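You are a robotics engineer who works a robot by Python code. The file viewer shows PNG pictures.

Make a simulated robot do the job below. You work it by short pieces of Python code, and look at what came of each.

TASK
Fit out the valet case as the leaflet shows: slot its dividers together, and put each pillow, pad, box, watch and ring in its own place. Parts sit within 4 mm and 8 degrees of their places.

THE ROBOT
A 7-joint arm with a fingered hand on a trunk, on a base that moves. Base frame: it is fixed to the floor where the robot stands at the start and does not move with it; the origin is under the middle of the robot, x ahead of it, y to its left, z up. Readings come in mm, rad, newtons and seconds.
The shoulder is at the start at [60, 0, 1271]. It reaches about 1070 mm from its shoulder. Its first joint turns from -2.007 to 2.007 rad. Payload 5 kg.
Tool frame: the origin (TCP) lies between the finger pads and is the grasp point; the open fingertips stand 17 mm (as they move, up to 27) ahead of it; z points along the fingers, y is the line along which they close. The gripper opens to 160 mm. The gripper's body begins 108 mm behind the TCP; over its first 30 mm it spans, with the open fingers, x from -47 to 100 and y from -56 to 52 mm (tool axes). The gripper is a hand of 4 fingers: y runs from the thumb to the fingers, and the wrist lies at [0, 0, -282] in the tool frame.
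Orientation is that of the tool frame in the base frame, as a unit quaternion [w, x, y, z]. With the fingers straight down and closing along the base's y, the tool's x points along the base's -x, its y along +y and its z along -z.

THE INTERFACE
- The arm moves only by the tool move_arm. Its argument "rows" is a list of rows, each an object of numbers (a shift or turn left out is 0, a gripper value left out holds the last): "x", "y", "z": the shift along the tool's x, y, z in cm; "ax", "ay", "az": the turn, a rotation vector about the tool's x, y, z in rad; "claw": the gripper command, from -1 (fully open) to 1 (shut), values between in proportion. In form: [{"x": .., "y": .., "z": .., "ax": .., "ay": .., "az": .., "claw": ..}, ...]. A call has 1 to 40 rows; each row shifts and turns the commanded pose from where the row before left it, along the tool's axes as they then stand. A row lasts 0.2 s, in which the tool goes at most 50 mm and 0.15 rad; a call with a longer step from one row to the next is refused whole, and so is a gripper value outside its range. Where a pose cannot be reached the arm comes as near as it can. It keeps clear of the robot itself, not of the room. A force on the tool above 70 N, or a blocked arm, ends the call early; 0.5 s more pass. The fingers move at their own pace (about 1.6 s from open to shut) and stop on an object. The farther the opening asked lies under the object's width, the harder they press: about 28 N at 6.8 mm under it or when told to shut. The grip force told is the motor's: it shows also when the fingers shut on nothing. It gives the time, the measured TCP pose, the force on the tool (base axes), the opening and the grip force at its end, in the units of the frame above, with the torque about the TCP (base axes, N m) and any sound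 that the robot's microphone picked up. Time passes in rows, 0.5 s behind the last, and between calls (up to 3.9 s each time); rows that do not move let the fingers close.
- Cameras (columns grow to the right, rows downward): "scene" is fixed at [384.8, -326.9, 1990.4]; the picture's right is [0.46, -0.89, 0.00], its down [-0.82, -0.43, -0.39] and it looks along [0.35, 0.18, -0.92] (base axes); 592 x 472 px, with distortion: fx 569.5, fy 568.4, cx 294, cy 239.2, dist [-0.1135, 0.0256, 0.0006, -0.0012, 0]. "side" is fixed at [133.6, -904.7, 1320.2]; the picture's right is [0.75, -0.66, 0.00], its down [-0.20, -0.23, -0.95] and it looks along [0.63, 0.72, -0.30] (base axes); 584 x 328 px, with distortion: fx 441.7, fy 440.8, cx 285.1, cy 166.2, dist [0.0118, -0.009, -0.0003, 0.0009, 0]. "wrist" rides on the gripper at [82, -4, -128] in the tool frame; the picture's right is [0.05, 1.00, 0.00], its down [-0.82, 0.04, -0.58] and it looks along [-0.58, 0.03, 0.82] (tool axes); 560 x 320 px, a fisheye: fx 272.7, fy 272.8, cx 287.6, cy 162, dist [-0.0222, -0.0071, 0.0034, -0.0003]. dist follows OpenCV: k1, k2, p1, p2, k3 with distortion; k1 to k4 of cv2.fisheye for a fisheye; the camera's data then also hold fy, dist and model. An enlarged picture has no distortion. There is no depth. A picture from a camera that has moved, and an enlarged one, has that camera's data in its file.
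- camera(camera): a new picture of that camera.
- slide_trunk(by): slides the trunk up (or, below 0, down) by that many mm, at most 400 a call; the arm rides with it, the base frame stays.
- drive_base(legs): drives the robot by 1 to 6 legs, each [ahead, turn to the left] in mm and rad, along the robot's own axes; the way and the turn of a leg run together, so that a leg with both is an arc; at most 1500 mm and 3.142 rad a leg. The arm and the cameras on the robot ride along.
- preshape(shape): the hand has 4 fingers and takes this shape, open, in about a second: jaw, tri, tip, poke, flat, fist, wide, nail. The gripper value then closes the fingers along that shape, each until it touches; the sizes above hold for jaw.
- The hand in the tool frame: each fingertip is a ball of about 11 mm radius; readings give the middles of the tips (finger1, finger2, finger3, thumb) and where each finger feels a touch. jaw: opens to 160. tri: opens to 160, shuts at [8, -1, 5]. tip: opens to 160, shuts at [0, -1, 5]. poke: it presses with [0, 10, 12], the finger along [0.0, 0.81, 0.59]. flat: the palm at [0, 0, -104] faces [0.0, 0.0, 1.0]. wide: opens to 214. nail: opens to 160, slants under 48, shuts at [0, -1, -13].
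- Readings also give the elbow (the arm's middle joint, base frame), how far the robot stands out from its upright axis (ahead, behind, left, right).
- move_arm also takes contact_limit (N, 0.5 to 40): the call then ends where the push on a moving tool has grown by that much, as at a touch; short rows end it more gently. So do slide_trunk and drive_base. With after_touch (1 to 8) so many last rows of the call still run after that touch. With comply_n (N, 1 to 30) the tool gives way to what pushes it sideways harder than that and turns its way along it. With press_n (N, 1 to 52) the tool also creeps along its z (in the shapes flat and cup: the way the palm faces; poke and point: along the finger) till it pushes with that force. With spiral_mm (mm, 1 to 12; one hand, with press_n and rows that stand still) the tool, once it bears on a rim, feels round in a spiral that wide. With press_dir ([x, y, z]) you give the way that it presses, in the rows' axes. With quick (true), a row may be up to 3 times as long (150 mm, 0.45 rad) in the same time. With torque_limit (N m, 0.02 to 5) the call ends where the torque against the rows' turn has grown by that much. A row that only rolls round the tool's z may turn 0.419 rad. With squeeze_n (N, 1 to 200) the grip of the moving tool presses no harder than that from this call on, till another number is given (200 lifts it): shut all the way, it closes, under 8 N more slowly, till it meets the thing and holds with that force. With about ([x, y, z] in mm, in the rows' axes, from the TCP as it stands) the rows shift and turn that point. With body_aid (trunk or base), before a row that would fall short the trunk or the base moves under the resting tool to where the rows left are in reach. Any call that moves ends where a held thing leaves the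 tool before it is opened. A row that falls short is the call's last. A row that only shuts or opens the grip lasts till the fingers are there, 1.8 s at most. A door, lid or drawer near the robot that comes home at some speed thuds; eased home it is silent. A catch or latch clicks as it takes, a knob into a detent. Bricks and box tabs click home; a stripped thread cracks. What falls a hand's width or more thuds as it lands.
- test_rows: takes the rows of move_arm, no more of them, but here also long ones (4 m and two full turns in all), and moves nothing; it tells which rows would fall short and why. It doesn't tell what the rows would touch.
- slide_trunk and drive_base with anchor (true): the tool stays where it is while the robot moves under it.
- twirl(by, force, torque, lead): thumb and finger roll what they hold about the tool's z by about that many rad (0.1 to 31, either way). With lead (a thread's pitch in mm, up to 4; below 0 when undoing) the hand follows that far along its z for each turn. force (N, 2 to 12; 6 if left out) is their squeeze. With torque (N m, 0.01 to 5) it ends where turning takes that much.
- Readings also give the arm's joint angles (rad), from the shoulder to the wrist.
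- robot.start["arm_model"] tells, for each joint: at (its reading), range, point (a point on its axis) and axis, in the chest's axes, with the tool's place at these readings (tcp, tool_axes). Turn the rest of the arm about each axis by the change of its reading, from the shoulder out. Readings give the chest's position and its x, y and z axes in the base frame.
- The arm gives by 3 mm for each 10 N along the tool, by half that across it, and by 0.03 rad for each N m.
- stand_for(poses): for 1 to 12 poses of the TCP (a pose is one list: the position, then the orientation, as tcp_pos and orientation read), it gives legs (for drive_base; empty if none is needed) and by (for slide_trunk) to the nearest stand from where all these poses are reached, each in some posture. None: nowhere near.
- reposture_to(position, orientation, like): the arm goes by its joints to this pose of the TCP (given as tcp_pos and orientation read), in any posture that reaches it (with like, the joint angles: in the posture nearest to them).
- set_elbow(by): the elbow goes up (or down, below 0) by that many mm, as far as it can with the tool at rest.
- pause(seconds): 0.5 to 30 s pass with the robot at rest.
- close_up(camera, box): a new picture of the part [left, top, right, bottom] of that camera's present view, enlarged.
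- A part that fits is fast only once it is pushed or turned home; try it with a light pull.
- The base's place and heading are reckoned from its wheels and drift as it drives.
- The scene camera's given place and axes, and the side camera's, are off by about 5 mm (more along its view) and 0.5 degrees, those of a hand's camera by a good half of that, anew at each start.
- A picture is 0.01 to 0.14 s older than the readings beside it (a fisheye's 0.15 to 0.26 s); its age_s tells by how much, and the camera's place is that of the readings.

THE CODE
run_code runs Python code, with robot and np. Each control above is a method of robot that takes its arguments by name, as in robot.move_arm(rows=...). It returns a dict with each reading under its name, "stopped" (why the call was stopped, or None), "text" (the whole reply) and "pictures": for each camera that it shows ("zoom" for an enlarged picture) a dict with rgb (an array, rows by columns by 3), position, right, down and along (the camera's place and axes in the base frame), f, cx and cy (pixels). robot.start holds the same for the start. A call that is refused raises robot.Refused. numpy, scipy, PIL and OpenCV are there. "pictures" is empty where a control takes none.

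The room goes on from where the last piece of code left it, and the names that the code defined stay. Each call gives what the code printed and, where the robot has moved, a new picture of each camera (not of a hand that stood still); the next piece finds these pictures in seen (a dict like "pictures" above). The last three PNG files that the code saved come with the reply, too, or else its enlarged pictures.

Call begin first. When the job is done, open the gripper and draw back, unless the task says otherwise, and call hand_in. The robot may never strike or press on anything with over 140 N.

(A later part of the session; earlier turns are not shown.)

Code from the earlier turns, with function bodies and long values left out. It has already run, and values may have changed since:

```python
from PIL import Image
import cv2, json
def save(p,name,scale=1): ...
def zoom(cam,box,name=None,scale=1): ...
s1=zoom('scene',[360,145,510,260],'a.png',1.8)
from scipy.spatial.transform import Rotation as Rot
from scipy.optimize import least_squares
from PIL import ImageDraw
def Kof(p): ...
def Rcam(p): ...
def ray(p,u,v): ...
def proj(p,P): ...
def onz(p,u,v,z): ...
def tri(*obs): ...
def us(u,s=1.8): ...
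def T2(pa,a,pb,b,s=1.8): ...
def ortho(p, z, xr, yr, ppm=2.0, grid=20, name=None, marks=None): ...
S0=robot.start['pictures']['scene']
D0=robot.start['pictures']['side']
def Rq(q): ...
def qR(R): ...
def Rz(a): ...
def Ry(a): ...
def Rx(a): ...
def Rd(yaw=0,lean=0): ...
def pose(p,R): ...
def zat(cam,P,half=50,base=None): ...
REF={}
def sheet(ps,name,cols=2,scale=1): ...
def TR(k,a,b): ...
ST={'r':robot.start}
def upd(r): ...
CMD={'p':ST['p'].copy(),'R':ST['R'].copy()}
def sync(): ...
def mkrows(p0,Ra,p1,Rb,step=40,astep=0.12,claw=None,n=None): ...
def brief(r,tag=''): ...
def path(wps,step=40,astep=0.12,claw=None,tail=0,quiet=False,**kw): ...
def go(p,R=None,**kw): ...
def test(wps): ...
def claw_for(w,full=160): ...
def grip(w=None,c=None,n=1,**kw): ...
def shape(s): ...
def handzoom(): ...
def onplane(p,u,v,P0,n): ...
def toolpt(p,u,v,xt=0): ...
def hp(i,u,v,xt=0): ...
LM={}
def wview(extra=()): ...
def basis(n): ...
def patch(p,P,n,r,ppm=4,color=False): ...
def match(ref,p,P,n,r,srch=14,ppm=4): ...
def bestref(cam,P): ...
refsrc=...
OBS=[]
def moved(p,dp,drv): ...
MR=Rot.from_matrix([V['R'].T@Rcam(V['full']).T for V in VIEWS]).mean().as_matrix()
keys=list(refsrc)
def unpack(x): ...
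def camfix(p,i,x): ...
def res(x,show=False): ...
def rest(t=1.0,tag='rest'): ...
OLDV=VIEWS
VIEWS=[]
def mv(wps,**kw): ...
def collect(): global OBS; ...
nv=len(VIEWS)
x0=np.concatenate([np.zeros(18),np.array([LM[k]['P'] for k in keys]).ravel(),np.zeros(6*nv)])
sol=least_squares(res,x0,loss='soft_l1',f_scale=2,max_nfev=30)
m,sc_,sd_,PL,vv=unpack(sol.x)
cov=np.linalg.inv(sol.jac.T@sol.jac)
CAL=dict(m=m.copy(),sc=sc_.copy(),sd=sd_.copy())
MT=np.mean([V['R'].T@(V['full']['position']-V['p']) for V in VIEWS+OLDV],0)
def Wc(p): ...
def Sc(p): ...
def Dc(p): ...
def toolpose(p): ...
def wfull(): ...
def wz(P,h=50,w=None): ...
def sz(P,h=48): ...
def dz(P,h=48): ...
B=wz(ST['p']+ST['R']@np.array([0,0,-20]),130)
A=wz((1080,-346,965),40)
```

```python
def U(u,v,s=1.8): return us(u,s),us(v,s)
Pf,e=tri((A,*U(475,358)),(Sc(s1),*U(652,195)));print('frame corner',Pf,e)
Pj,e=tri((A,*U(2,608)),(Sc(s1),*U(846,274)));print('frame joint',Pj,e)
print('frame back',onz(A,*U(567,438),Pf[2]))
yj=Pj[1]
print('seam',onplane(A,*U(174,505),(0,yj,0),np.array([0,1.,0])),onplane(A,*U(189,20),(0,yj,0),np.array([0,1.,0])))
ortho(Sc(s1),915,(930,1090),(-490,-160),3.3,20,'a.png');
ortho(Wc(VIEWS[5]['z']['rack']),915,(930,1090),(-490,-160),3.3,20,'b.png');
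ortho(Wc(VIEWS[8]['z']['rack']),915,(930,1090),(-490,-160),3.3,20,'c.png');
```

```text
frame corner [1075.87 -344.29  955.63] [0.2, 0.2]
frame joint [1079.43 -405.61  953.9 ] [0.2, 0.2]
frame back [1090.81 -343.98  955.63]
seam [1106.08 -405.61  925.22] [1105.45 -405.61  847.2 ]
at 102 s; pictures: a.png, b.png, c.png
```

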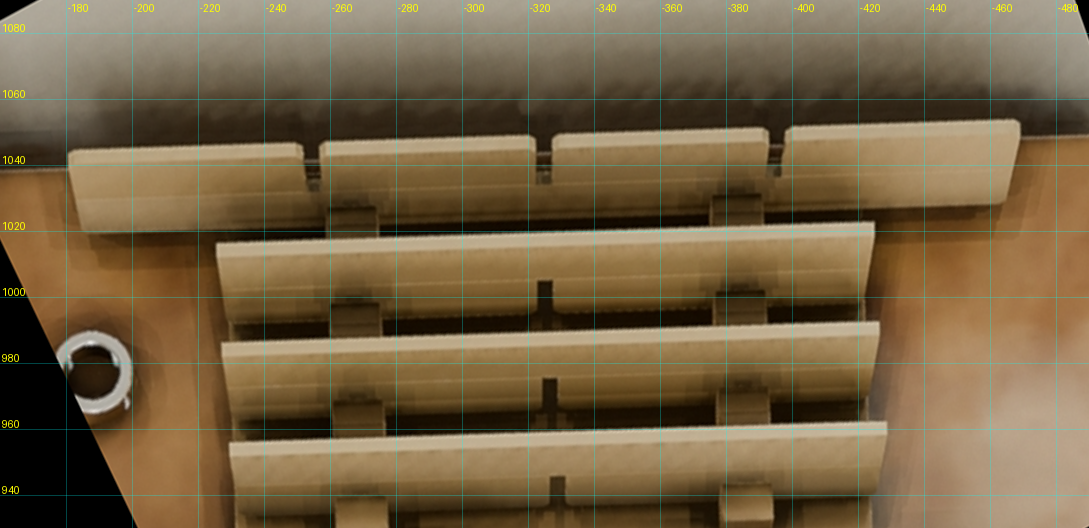

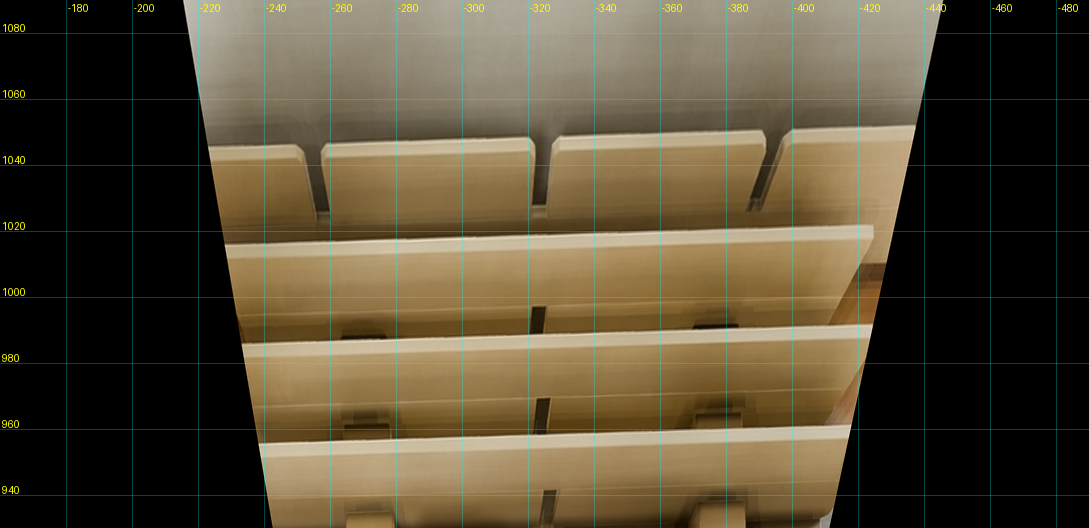

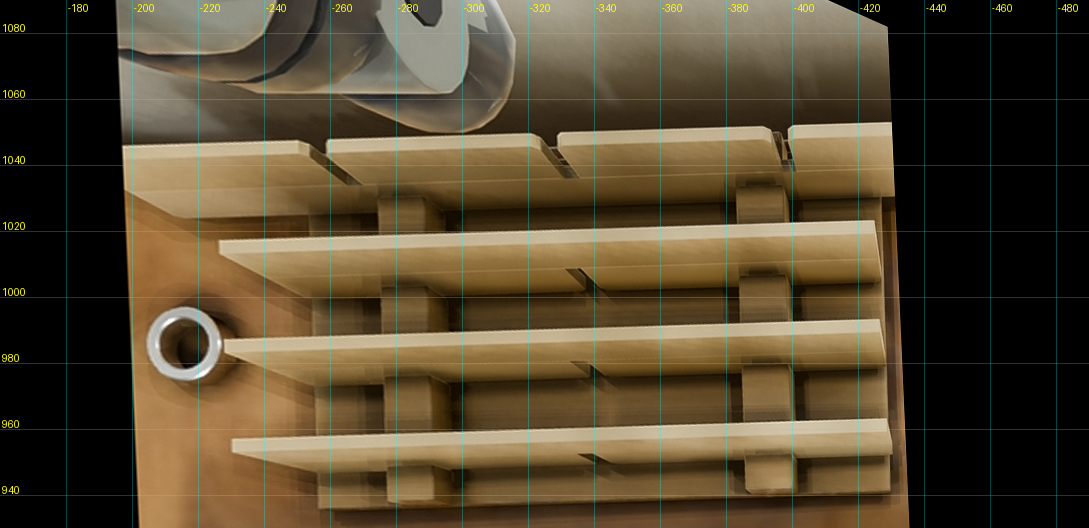

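```python
cpos=Dc(D0)['position']
Pp=np.array([600,-480,1110.])
d=cpos-(Pp+np.array([0,0,30])); d/=np.linalg.norm(d)
# tool x toward the camera, z as far down as possible
zz=np.array([0,0,-1.]); zz=zz-d*(zz@d); zz/=np.linalg.norm(zz); Rv=np.stack([d,np.cross(zz,d),zz],1)
print(Rv)
print(test([((880,-320,1080),Rd(-20)),(Pp,Rv)]))
mv([((880,-320,1080),Rd(-20)),(Pp,Rv)])
def profile(name,xt=0,ppm=6,yr=(-90,140),zr=(-130,30)):
    wfull(); tp,tR=ST['tp'],ST['tR']
    p=dz(tp+tR@np.array([0,10,-45]),115)
    ys=yr[0]+(np.arange(int((yr[1]-yr[0])*ppm))+0.5)/ppm; zs=zr[0]+(np.arange(int((zr[1]-zr[0])*ppm))+0.5)/ppm
    Y,Z=np.meshgrid(ys,zs); Q=tp+np.stack([np.full(Y.size,xt),Y.ravel(),Z.ravel()],1)@tR.T
    uv=proj(p,Q).astype(np.float32)
    img=cv2.remap(p['rgb'].astype(np.uint8),uv[:,0].reshape(Y.shape),uv[:,1].reshape(Y.shape),cv2.INTER_CUBIC)
    im=Image.fromarray(img); dr=ImageDraw.Draw(im,'RGBA')
    for y in range(int(np.ceil(yr[0]/10))*10,yr[1],10): dr.line([((y-yr[0])*ppm,0),((y-yr[0])*ppm,im.height)],fill=(0,150,255,80)); dr.text(((y-yr[0])*ppm+2,2),str(y),fill=(255,0,0,255))
    for z in range(int(np.ceil(zr[0]/10))*10,zr[1],10): dr.line([(0,(z-zr[0])*ppm),(im.width,(z-zr[0])*ppm)],fill=(0,150,255,80)); dr.text((2,(z-zr[0])*ppm+2),str(z),fill=(255,0,0,255))
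    im.save(name); return p,tp,tR
PR={}
PR['jaw6']=profile('a.png',0,6,(-85,85))
shape('tip'); grip(6); rest(); print(ST['r']['fingertips'])
PR['tip6']=profile('b.png',0,5,(-85,140))
shape('nail'); grip(26); rest(); print(ST['r']['fingertips'])
PR['nail26']=profile('c.png',0,5,(-85,140))
```

```text
[[-0.71 -0.67 -0.21]
 [-0.64  0.74 -0.19]
 [ 0.28  0.   -0.96]]
every row is in reach
fingertips at the last pose, as now bent (base frame): [[566.0, -490.0, 1111.0], [588.0, -471.0, 1102.0], [610.0, -452.0, 1094.0], [608.0, -492.0, 1105.0]]
at p [ 597.1 -478.1 1106.3] err [-2.9  1.9 -3.7] rot [-0.17 -0.03 -0.11] F [-0.3  0.3 -1.2] M [-0.01  0.02  0.02] w 6.2 g 0.0 stop None
     ['mean force: [-0.14, -0.11, 0.04]']
tip 160.0 [[30.0, 113.9, -6.4], [0.1, 89.3, 6.9], [-31.0, 114.8, -5.6], [0.2, -86.2, 7.3]]
grip p [ 597.1 -478.1 1106.3] err [-2.9  1.9 -3.7] rot [-0.17 -0.03 -0.11] F [0.4 0.3 0.5] M [0.   0.01 0.04] w 6.9 g 0.1 stop None
     ['mean force: [0.03, -0.17, -0.1]', "joints allow a turn about the tool's z of: [5.76, -0.349]"]
rest p [ 597.1 -478.1 1106.3] err [-2.9  1.9 -3.7] rot [-0.17 -0.03 -0.11] F [-0.6  0.1 -0.3] M [-0.02  0.   -0.04] w 6.7 g 0.1 stop None
     ['mean force: [-0.04, 0.09, -0.05]']
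[[30.3, 124.3, -13.9], [-0.2, 13.1, 6.0], [-29.9, 124.7, -14.5], [-0.1, -16.5, 4.5]]
nail 159.1 [[30.3, 124.3, -13.9], [1.1, 89.5, 6.8], [-29.9, 124.7, -14.5], [-0.4, -89.5, 5.9]]
grip p [ 597.1 -478.1 1106.3] err [-2.9  1.9 -3.7] rot [-0.17 -0.03 -0.11] F [ 0.3  1.2 -0.3] M [ 0.02 -0.04 -0.02] w 26.1 g 0.1 stop None
     ['mean force: [0.0, 0.05, -0.01]', "joints allow a turn about the tool's z of: [5.76, -0.349]"]
rest p [ 597.1 -478.1 1106.3] err [-2.9  1.9 -3.7] rot [-0.17 -0.03 -0.11] F [0.5 0.2 0.2] M [ 0.03 -0.01 -0.01] w 26.1 g 0.1 stop None
     ['mean force: [-0.04, 0.27, -0.2]']
[[30.9, 124.7, -14.5], [-0.1, 23.4, -12.1], [-29.9, 124.7, -14.5], [-0.1, -26.1, -13.8]]
at 117 s; pictures: scene, wrist, side, a.png, b.png, c.png
```

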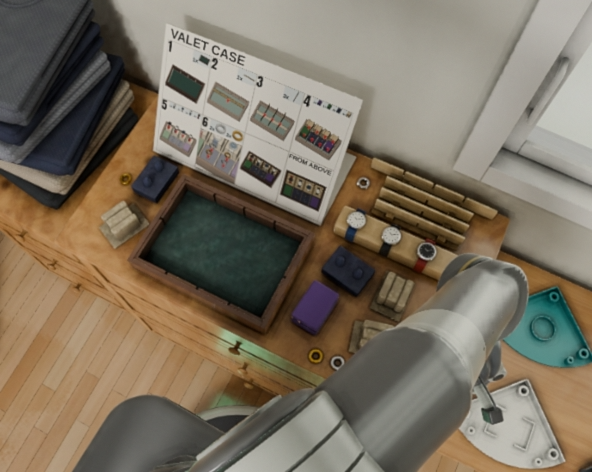

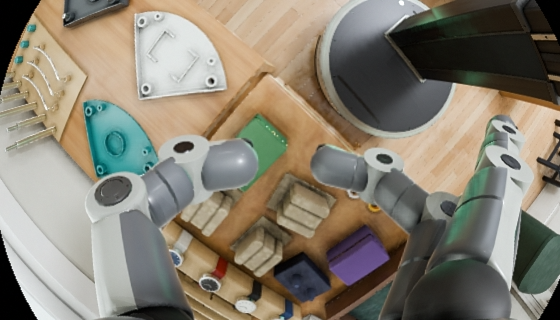

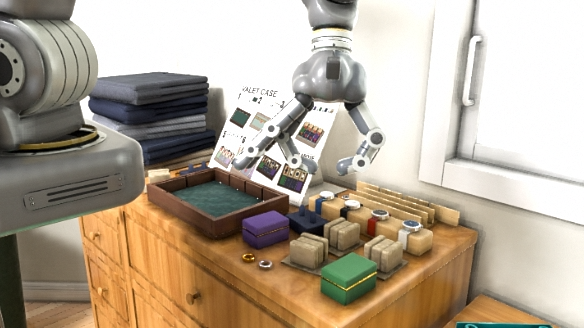

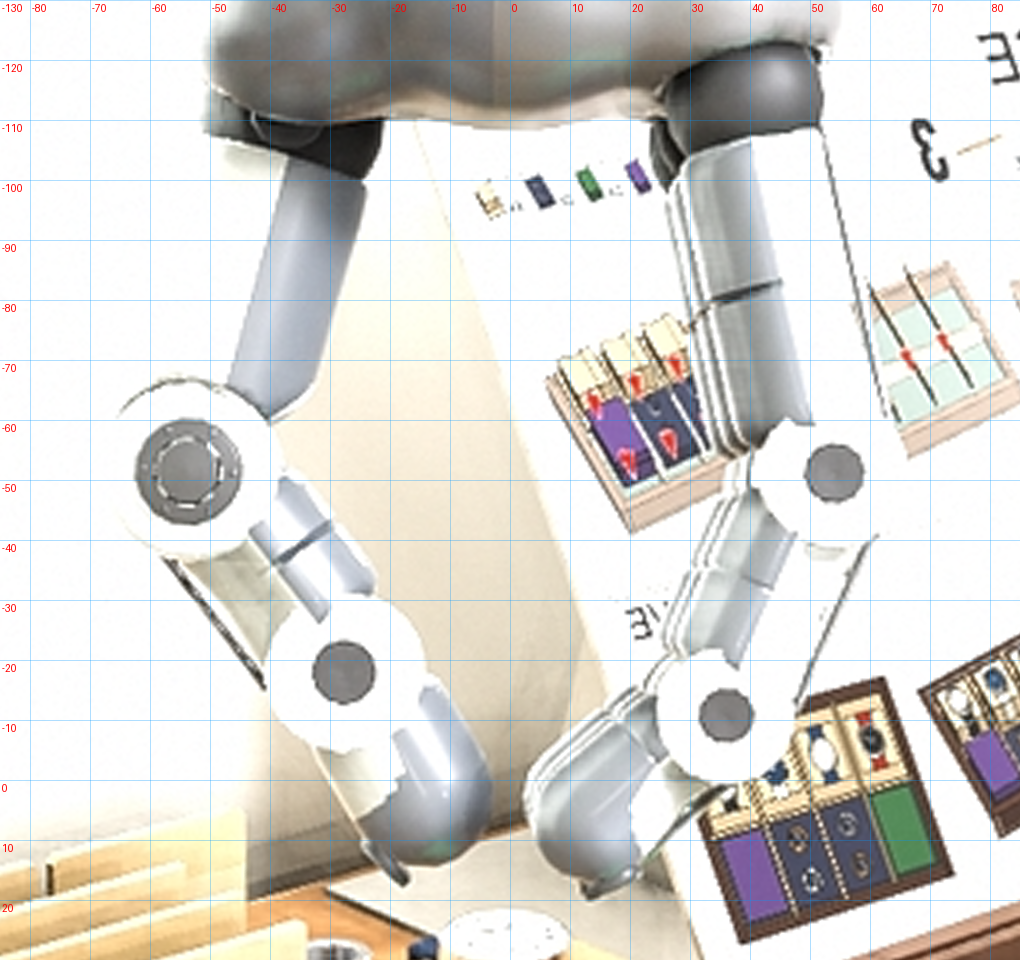

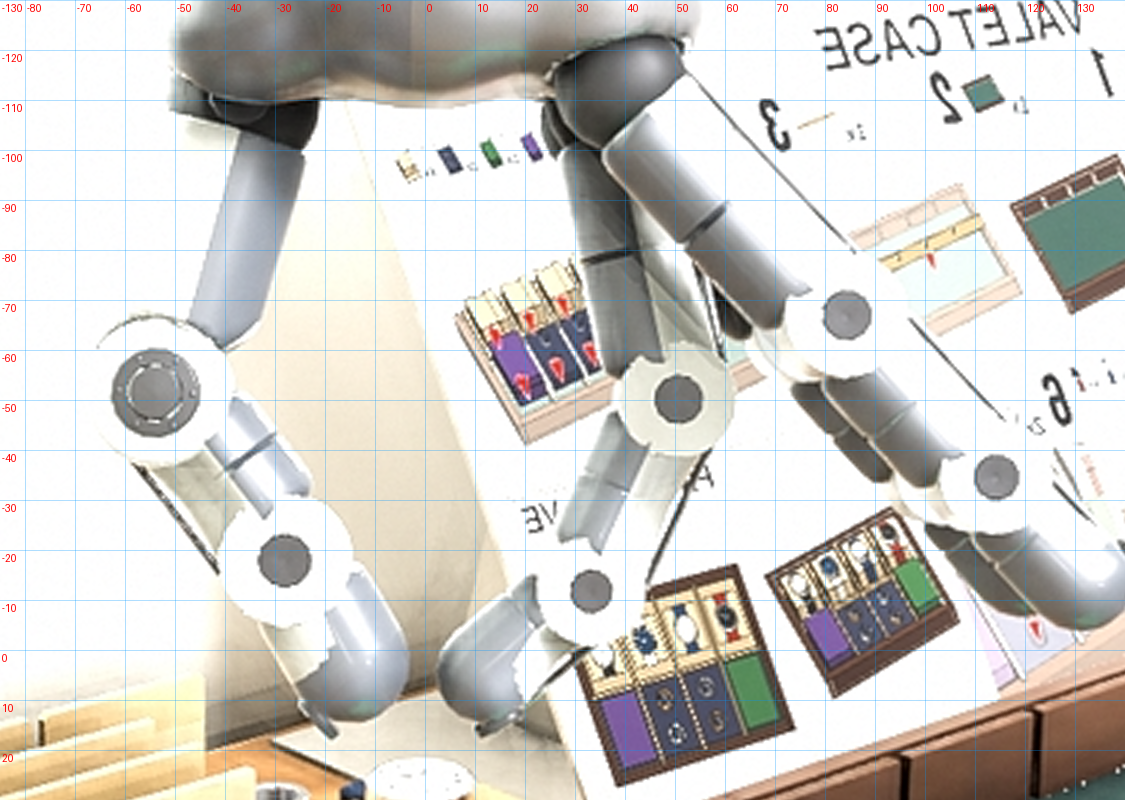

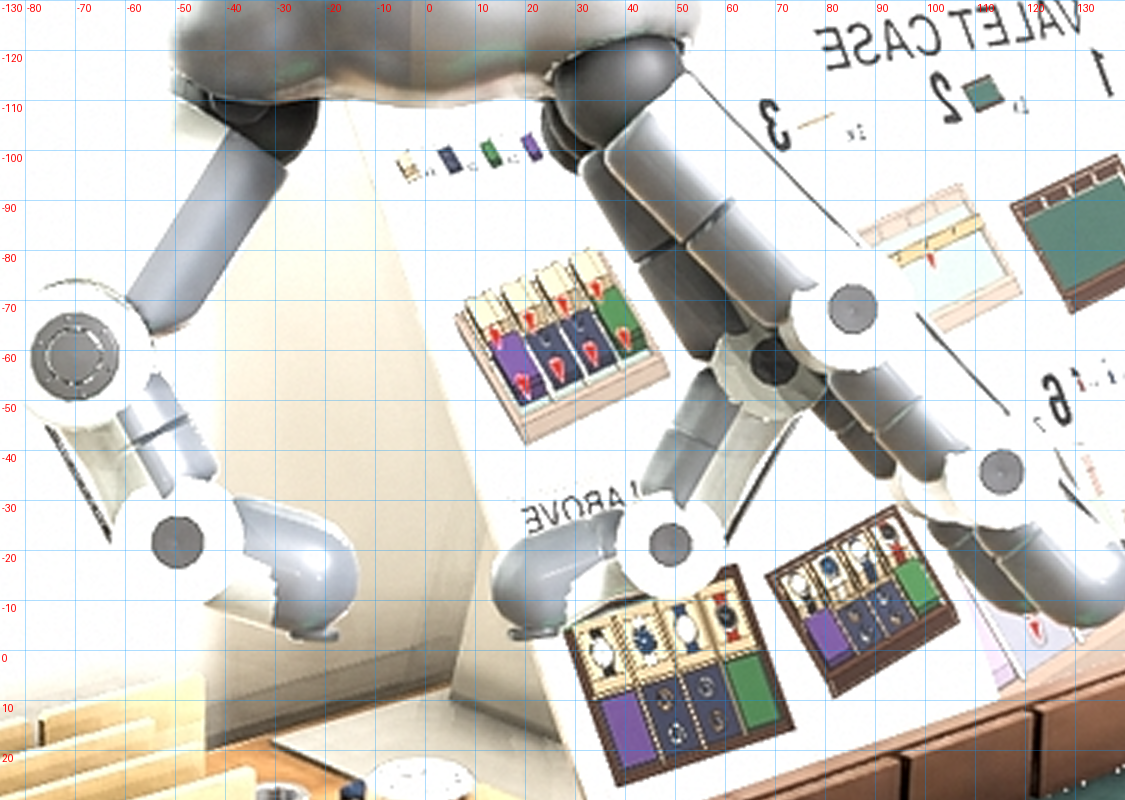

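```python
def TRc(k,a,b):
    return tri((Sc(REF[k]['scene']),a[0]%592,a[1]%476),(Dc(REF[k]['side']),b[0]%592,b[1]%476))
print('FR outer top',TRc('caseFR',(307,291),(273,641)))
print('FR bottom',TRc('caseFR',(312,325),(279,765)))
print('BR outer top',TRc('caseBR',(939,218),(921,623)))
print('BL outer top',TRc('caseBL',(274,190),(279,616)))
print('BL inner top',TRc('caseBL',(290,249),(274,632)))
print('BL floor',TRc('caseBL',(302,291),(275,697)))
print('peg',TRc('pad1',(254,169),(265,561)),TRc('pad1',(365,247),(332,601)))
print('peg2',TRc('caseBL',(113,122),(205,582)),TRc('caseBL',(42,217),(125,599)))
def om(ps,z,c,h,name,ppm=8,grid=10,cols=3,marks=None):
    out=[]
    for p in ps:
        ortho(p,z,(c[0]-h,c[0]+h),(c[1]-h,c[1]+h),ppm,grid,'tmp.jpg',marks); out.append(np.array(Image.open('tmp.jpg')))
    if name: sheet(out,name,cols)
    return out
o=om([Sc(REF['caseR']['scene']),Wc(VIEWS[1]['z']['caseR']),Wc(VIEWS[3]['z']['caseR'])],921,(708,-136),22,None)
o+=om([Sc(REF['caseL']['scene']),Wc(VIEWS[0]['z']['caseL']),Wc(VIEWS[2]['z']['caseL'])],921,(696,150),22,None)
o+=om([Sc(REF['caseB']['scene']),Wc(VIEWS[1]['z']['caseB']),Wc(VIEWS[3]['z']['caseB'])],921,(800,10),22,None)
sheet(o,'a.png',3)
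```

```text
FR outer top (array([ 599.23, -157.41,  923.28]), [0.0, 0.0])
FR bottom (array([ 599.88, -156.66,  874.44]), [0.1, 0.1])
BR outer top (array([ 819.57, -151.15,  922.18]), [0.2, 0.2])
BL outer top (array([810.72, 159.46, 919.39]), [0.5, 0.5])
BL inner top (array([794.81, 141.68, 918.89]), [0.7, 0.7])
BL floor (array([795.05, 143.47, 885.46]), [0.5, 0.5])
peg (array([ 795.43, -222.45,  923.55]), [0.3, 0.3]) (array([ 788.16, -265.75,  923.52]), [0.4, 0.4])
peg2 (array([806.67, 221.91, 922.62]), [0.6, 0.6]) (array([762.47, 222.75, 922.75]), [0.0, 0.0])
at 117 s; pictures: a.png
```

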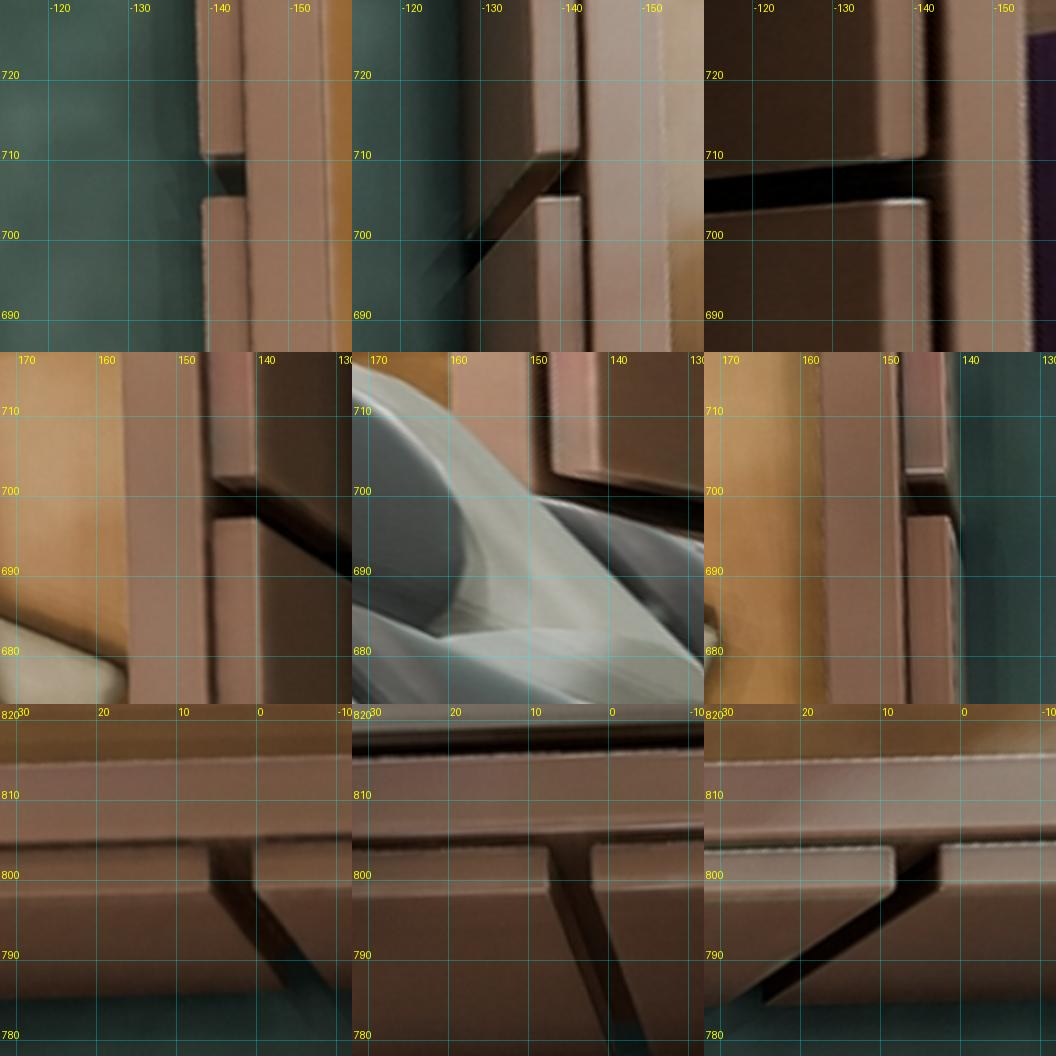

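```python
def triO(*obs):
    return tri(*[(p,*proj(p,Q)[0]) for p,Q in obs])
v8=Wc(VIEWS[8]['z']['rack']); v5=Wc(VIEWS[5]['z']['rack']); v6=Wc(VIEWS[6]['z']['rack'])
print('block', triO((v8,(940.5,-385.7,915)),(Sc(s1),(933,-378.3,915))))
print('short3 right', triO((v8,(1023,-424.8,915)),(v5,(1021.8,-424.5,915))))
shape('jaw'); rest()
print(ST['r']['fingertips'])
PR['jaw160']=profile('a.png',0,4,(-120,120))
Rp=Rd(-270,-14)
TH=np.array([0,-90,5.])
tgt=np.array([1015,-205,909.])-Rp@TH; print(tgt)
print(test([((700,-400,1080),Rd(-20)),((850,-330,1060),Rd(-140)),((870,-300,1040),Rd(-270)),(tgt+np.array([0,0,60]),Rp),(tgt,Rp),(tgt+np.array([0,-95,0]),Rp)]))
Rg=Rd(-90+1.75,0); Rg=Rz(1.75)@Rd(-90,19)
print(test([((700,-400,1080),Rd(-20)),((1000,-288,1000),Rg),((1046,-288,905),Rg)]))
```

```text
block (array([ 944.43, -379.95,  891.8 ]), [0.5, 0.5])
short3 right (array([1023.22, -424.93,  914.03]), [0.3, 0.3])
jaw 158.9 [[31.1, 92.8, 6.2], [-0.2, 85.9, 6.2], [-31.0, 91.5, 6.4], [0.0, -89.6, 5.4]]
rest p [ 597.1 -478.1 1106.3] err [-2.9  1.9 -3.7] rot [-0.17 -0.03 -0.11] F [-0.1  0.1 -0.2] M [ 0.01  0.04 -0.02] w 159.5 g 0.2 stop None
     ['mean force: [0.3, -0.01, -0.09]']
[[29.9, 91.5, 5.8], [-0.1, 90.5, 5.2], [-29.8, 89.6, 6.6], [0.2, -93.1, 4.6]]
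[ 928.88 -205.    935.62]
every row is in reach
fingertips at the last pose, as now bent (base frame): [[838.0, -331.0, 950.0], [839.0, -301.0, 950.0], [840.0, -271.0, 950.0], [1018.0, -302.0, 907.0]]
every row is in reach
fingertips at the last pose, as now bent (base frame): [[1133.0, -258.0, 927.0], [1132.0, -288.0, 927.0], [1133.0, -318.0, 927.0], [959.0, -293.0, 869.0]]
at 119 s; pictures: scene, wrist, side, a.png
```

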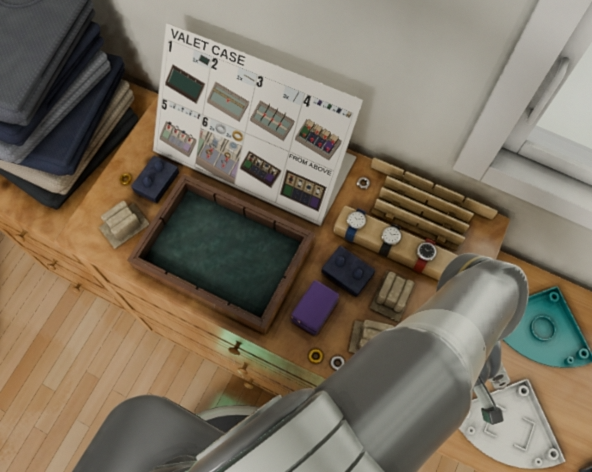

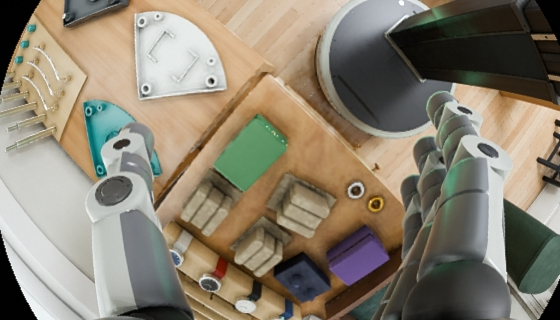

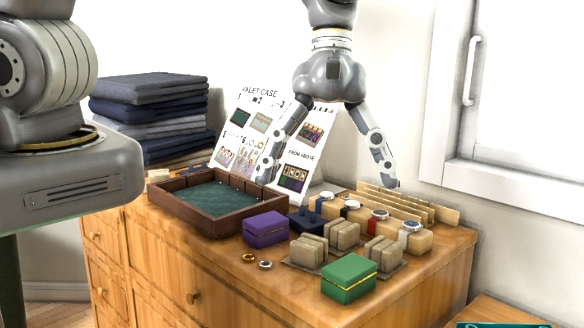

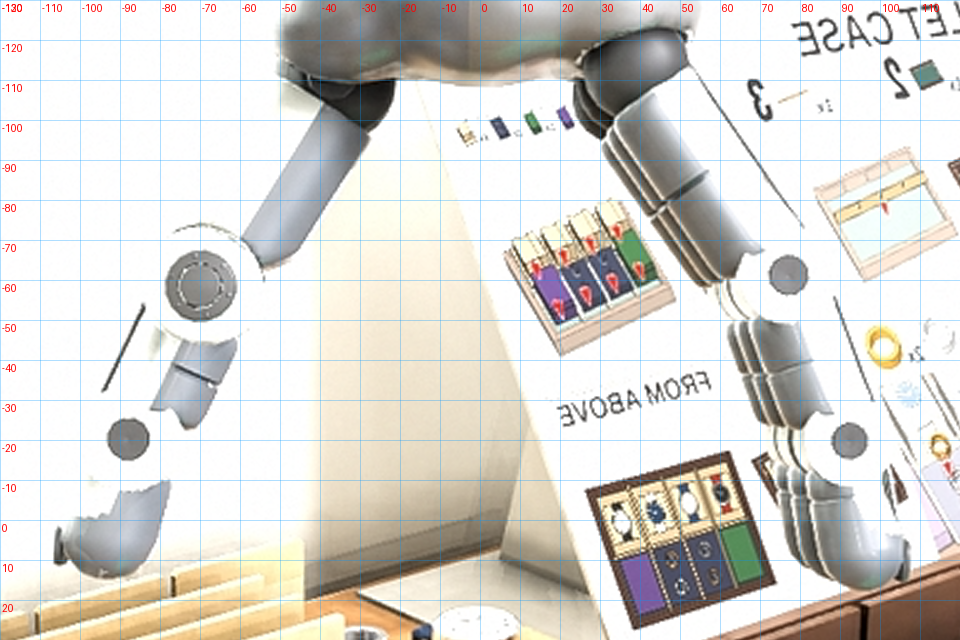

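```python
TH=np.array([0,-93,4.])
Rp=Rz(1.75)@Rd(-270,-14)
tgt=np.array([1015.3,-207,908.])-Rp@TH
mv([((700,-400,1080),Rd(-20)),((850,-330,1060),Rd(-140)),((870,-300,1040),Rd(-270)),(tgt+np.array([0,-30,70]),Rp)])
print(ST['r']['joint angles'],ST['r']['elbow'])
def lmcheck(k,h=45):
    L=LM[k]; z=wz(L['P'],h); Q,s=match(L['ref'],z,L['P'],L['n'],L['r'],8); return (None if Q is None else Q-L['P']),round(s,2)
base=CMD['p'].copy()
for dx in (0,1,2,3,2,1,0):
    if len(ST)and (dx or not np.allclose(CMD['p'],base)):
        path([(base+np.array([dx,0,0]),None)],quiet=True); upd(robot.pause(seconds=1))
    wfull()
    print(dx,'tcp',ST['p']-CMD['p'],'cam',ST['tp']-CMD['p'],np.degrees(Rot.from_matrix(ST['tR']@CMD['R'].T).as_rotvec()),'lm',lmcheck('wblue'))
```

```text
at p [ 925.1 -240.8 1000.9] err [-0.97 -1.07 -3.48] rot [-0.07  0.06 -0.35] F [0.5 0.6 0.4] M [0.03 0.   0.04] w 159.5 g 0.0 stop None
     ['mean force: [0.02, 0.25, 0.04]']
[-0.262, 1.054, -0.469, 1.112, -0.063, 1.562, 2.45] [636.2, -171.5, 1429.5]
0 tcp [-0.97 -1.07 -3.48] cam [-2.   -1.13 -2.8 ] [-0.16  0.13 -0.34] lm (array([-0.69,  0.51,  0.  ]), 0.74)
1 tcp [-1.17  0.83 -3.38] cam [-1.77 -1.3  -2.91] [-0.19  0.02 -0.33] lm (array([-0.35,  0.17,  0.  ]), 0.74)
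2 tcp [ 0.03 -1.07 -3.38] cam [-1.23 -1.28 -3.51] [-0.19  0.01 -0.35] lm (array([-0.18,  0.42,  0.  ]), 0.74)
3 tcp [-1.07 -1.77 -2.48] cam [-0.55 -1.91 -2.57] [-0.11  0.07 -0.35] lm (array([0.47, 1.25, 0.  ]), 0.75)
2 tcp [-0.07 -1.77 -2.48] cam [ 0.43 -1.91 -2.56] [-0.11  0.08 -0.35] lm (array([0.44, 1.26, 0.  ]), 0.76)
1 tcp [-0.07 -2.47 -4.48] cam [-2.3  -1.9  -4.57] [-0.16  0.   -0.36] lm (array([-0.31,  0.07,  0.  ]), 0.74)
0 tcp [-0.07 -2.47 -3.38] cam [-0.95 -2.9  -3.5 ] [-0.16  0.12 -0.36] lm (array([0.12, 0.24, 0.  ]), 0.74)
at 139 s; pictures: scene, wrist, side, 349_zoom.png, 353_zoom.png, 357_zoom.png
```

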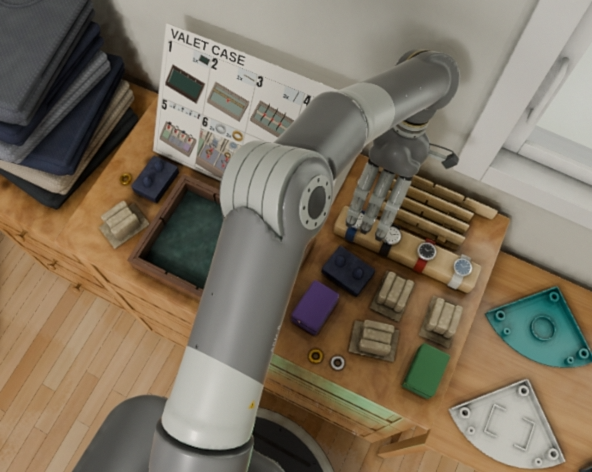

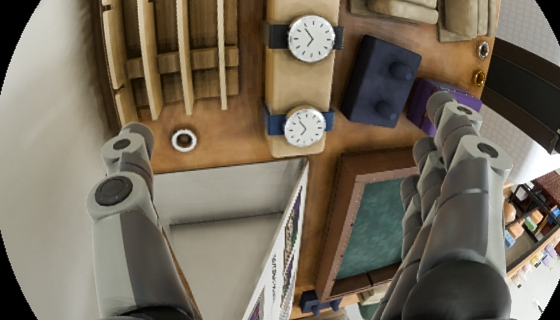

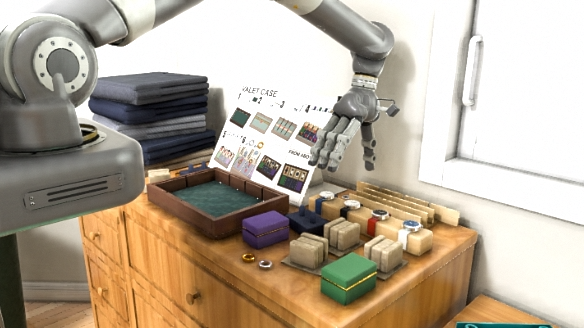

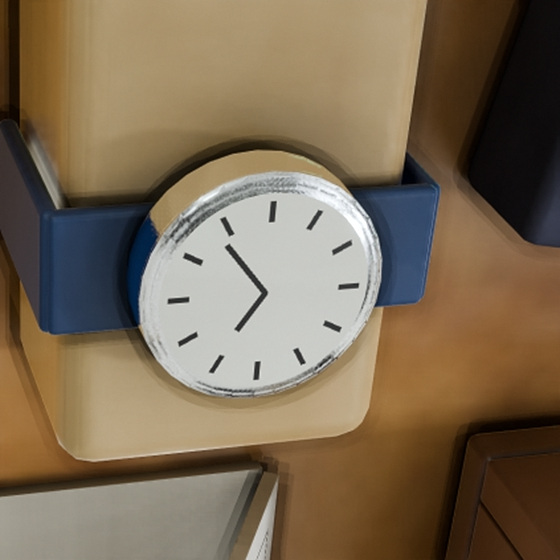

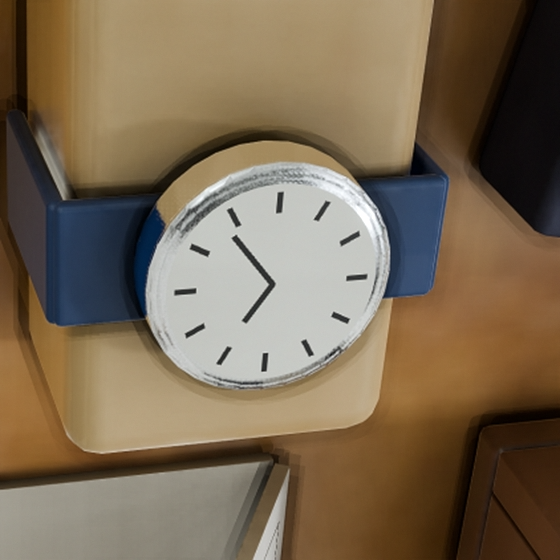

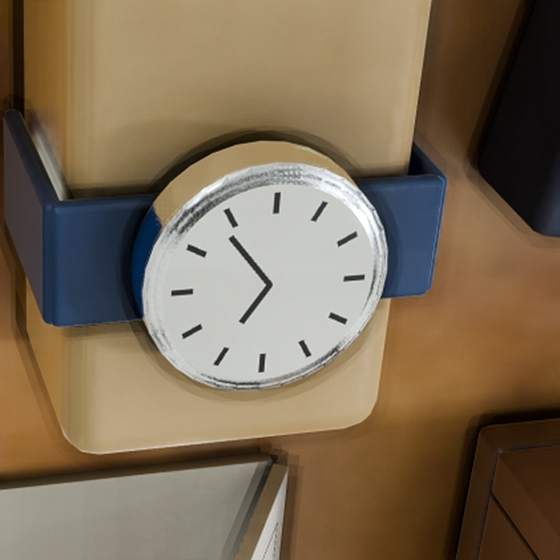

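```python
def meas():
    wfull()
    ST['mp']=(ST['p']+ST['tp'])/2
    ST['mR']=Rot.from_matrix([ST['R'],ST['tR'],ST['tR']]).mean().as_matrix()
    return ST['mp'],ST['mR']
def resync():
    p,R=meas(); e=p-CMD['p']; er=np.degrees(Rot.from_matrix(R@CMD['R'].T).as_rotvec())
    CMD['p'],CMD['R']=p.copy(),R.copy(); print('resync',p,'e',e,er)
resync()
mv([(tgt+np.array([0,0,30]),Rp)]); resync()
r=go(tgt,Rp,step=10,contact_limit=3); rest()
resync()
thumb=lambda: ST['mp']+ST['mR']@np.array(ST['r']['fingertips'][3])
print(thumb())
sheet([dz(thumb()),sz(thumb()),wz(thumb(),70)],'a.png',2)
```

```text
resync [ 925.56 -242.42 1000.94] e [-0.51 -2.69 -3.44] [-0.13  0.1  -0.36]
at p [ 925.3 -207.4  963.8] err [-0.77  2.33 -0.58] rot [ 0.06 -0.03  0.04] F [0.7 0.8 0.4] M [0.04 0.   0.03] w 159.5 g 0.0 stop None
     ['mean force: [0.2, -0.27, -0.15]']
resync [ 925.64 -206.94  964.44] e [-0.43  2.78  0.06] [-0.   -0.01  0.  ]
 p [ 927.3 -210.8  934.7] err [ 1.23 -1.07  0.32] rot [-0.02  0.05  0.05] F [-0.2 -0.2 -0.7] M [ 0.01 -0.01  0.02] w 159.5 g 0.0 stop None
     ["joints allow a turn about the tool's z of: [1.396, -5.934]"]
rest p [ 927.1 -210.7  935.2] err [ 1.03 -0.97  0.82] rot [ 0.06 -0.03  0.04] F [-0.9  0.5 -0.3] M [0.   0.04 0.01] w 159.5 g 0.0 stop None
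     ['mean force: [-0.14, -0.14, -0.11]']
resync [ 927.38 -211.28  934.92] e [ 1.31 -1.56  0.54] [0.02 0.01 0.04]
[1016.56 -208.69  907.92]
at 144 s; pictures: scene, wrist, side, a.png
```

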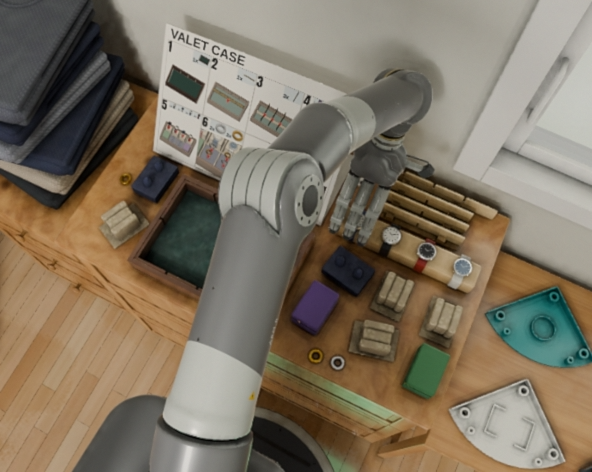

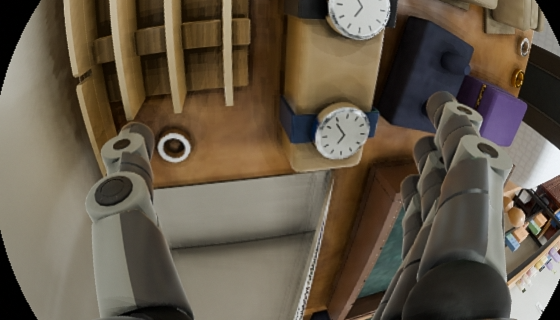

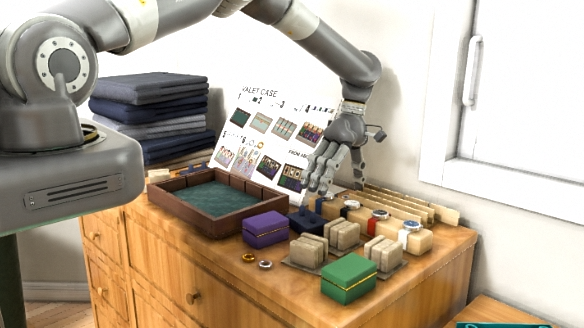

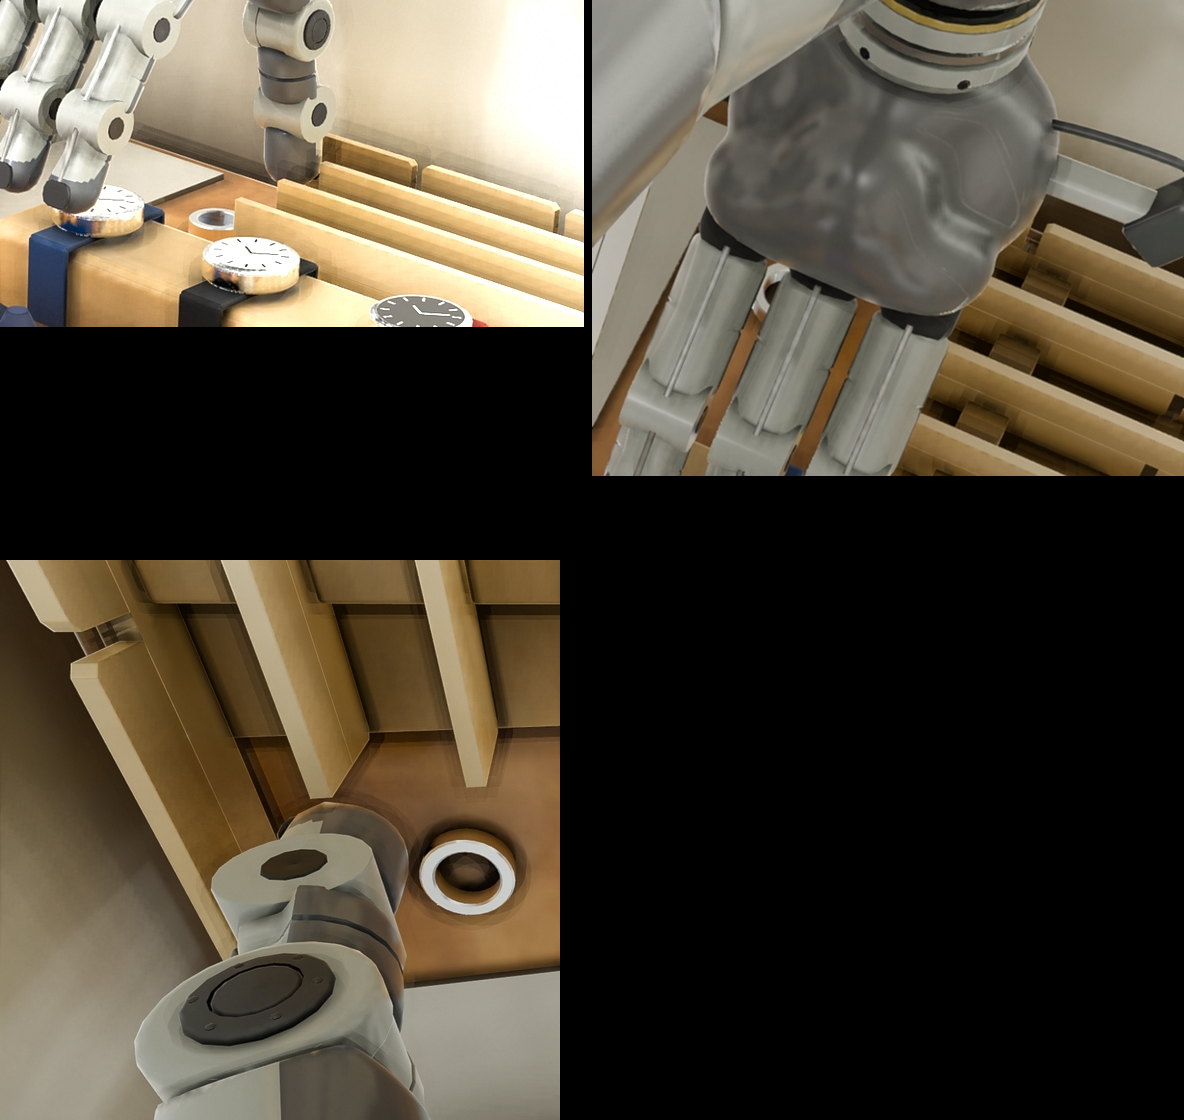

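```python
vr=Rz(1.75)@np.array([0,-1.,0]); ur=Rz(1.75)@np.array([1.,0,0])
p0=CMD['p'].copy()
r=go(p0+vr*31+np.array([-0.7,0,0]),None,step=5,contact_limit=4); rest()
meas(); print(thumb())
sheet([dz(thumb()),wz(thumb(),70)],'a.png',2)
```

```text
p [ 927.4 -242.   936. ] err [-0.23  0.27  1.08] rot [ 0.04 -0.04 -0.  ] F [-0.7 -0.7  0.1] M [0.01 0.02 0.02] w 159.5 g 0.1 stop None
     ["joints allow a turn about the tool's z of: [1.396, -5.934]"]
rest p [ 927.4 -242.1  935.9] err [-0.23  0.17  0.98] rot [ 0.04 -0.04 -0.  ] F [0.2 0.  0.1] M [0.03 0.   0.01] w 159.5 g 0.2 stop None
     ['mean force: [-0.2, 0.24, -0.02]']
[1015.57 -240.31  908.61]
at 147 s; pictures: scene, wrist, side, a.png
```

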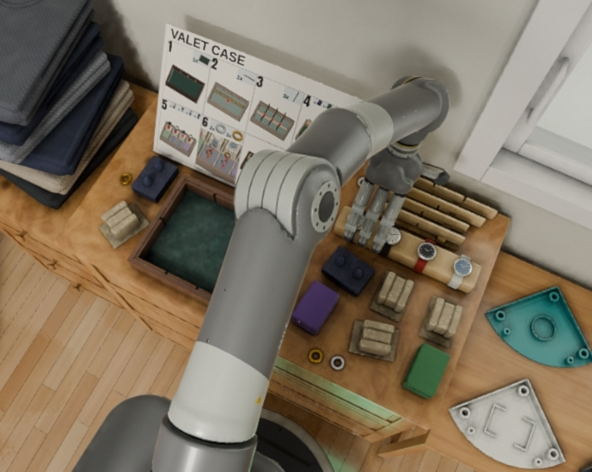

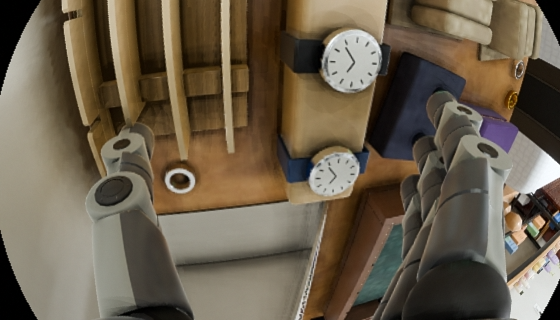

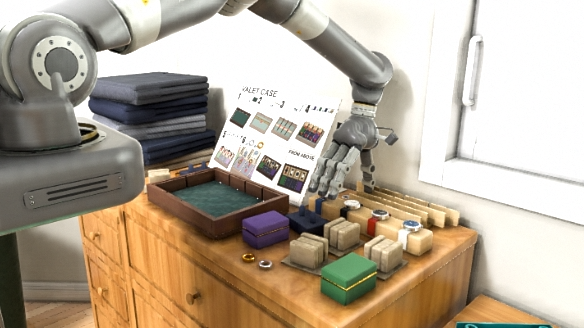

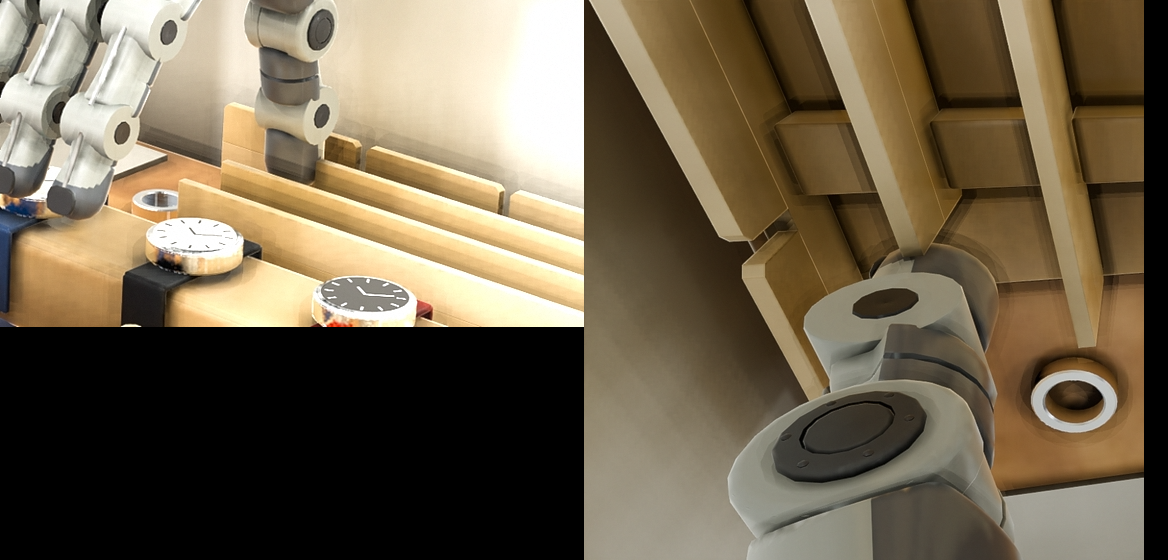

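```python
p0=CMD['p'].copy()
r=go(p0+vr*53+np.array([0,0,-0.5]),None,step=5,contact_limit=4); rest()
meas(); print(thumb())
a=[dz(thumb()),wz(thumb(),70)]
p1=CMD['p'].copy()
mv([(p1-vr*5,None,5),(p1-vr*5+np.array([0,0,30]),None,10),(p1+np.array([-20,-10,70]),None)])
meas()
a+=[dz((1010,-400,910),70),wz((1015,-290,905),80)]
sheet(a,'a.png',2)
```

```text
p [ 927.8 -297.4  935.1] err [-1.45 -2.16  0.68] rot [ 0.04 -0.04 -0.  ] F [ 0.1 -0.7 -0.8] M [ 0.01  0.02 -0.02] w 159.5 g 0.1 stop None
     ["joints allow a turn about the tool's z of: [1.571, -5.934]"]
rest p [ 928.1 -296.1  934. ] err [-1.15 -0.86 -0.42] rot [ 0.04 -0.04 -0.  ] F [ 0.2 -0.1  0. ] M [-0.01  0.01  0.  ] w 159.5 g 0.1 stop None
     ['mean force: [0.1, -0.18, -0.1]']
[1016.7  -293.06  907.11]
at p [ 907.6 -307.  1004.5] err [-1.65 -1.76  0.08] rot [ 0.04 -0.04 -0.  ] F [-1.1  0.4 -0.7] M [-0.03 -0.02 -0.02] w 159.5 g 0.2 stop None
     ['mean force: [0.27, 0.07, -0.01]']
at 153 s; pictures: scene, wrist, side, a.png
```

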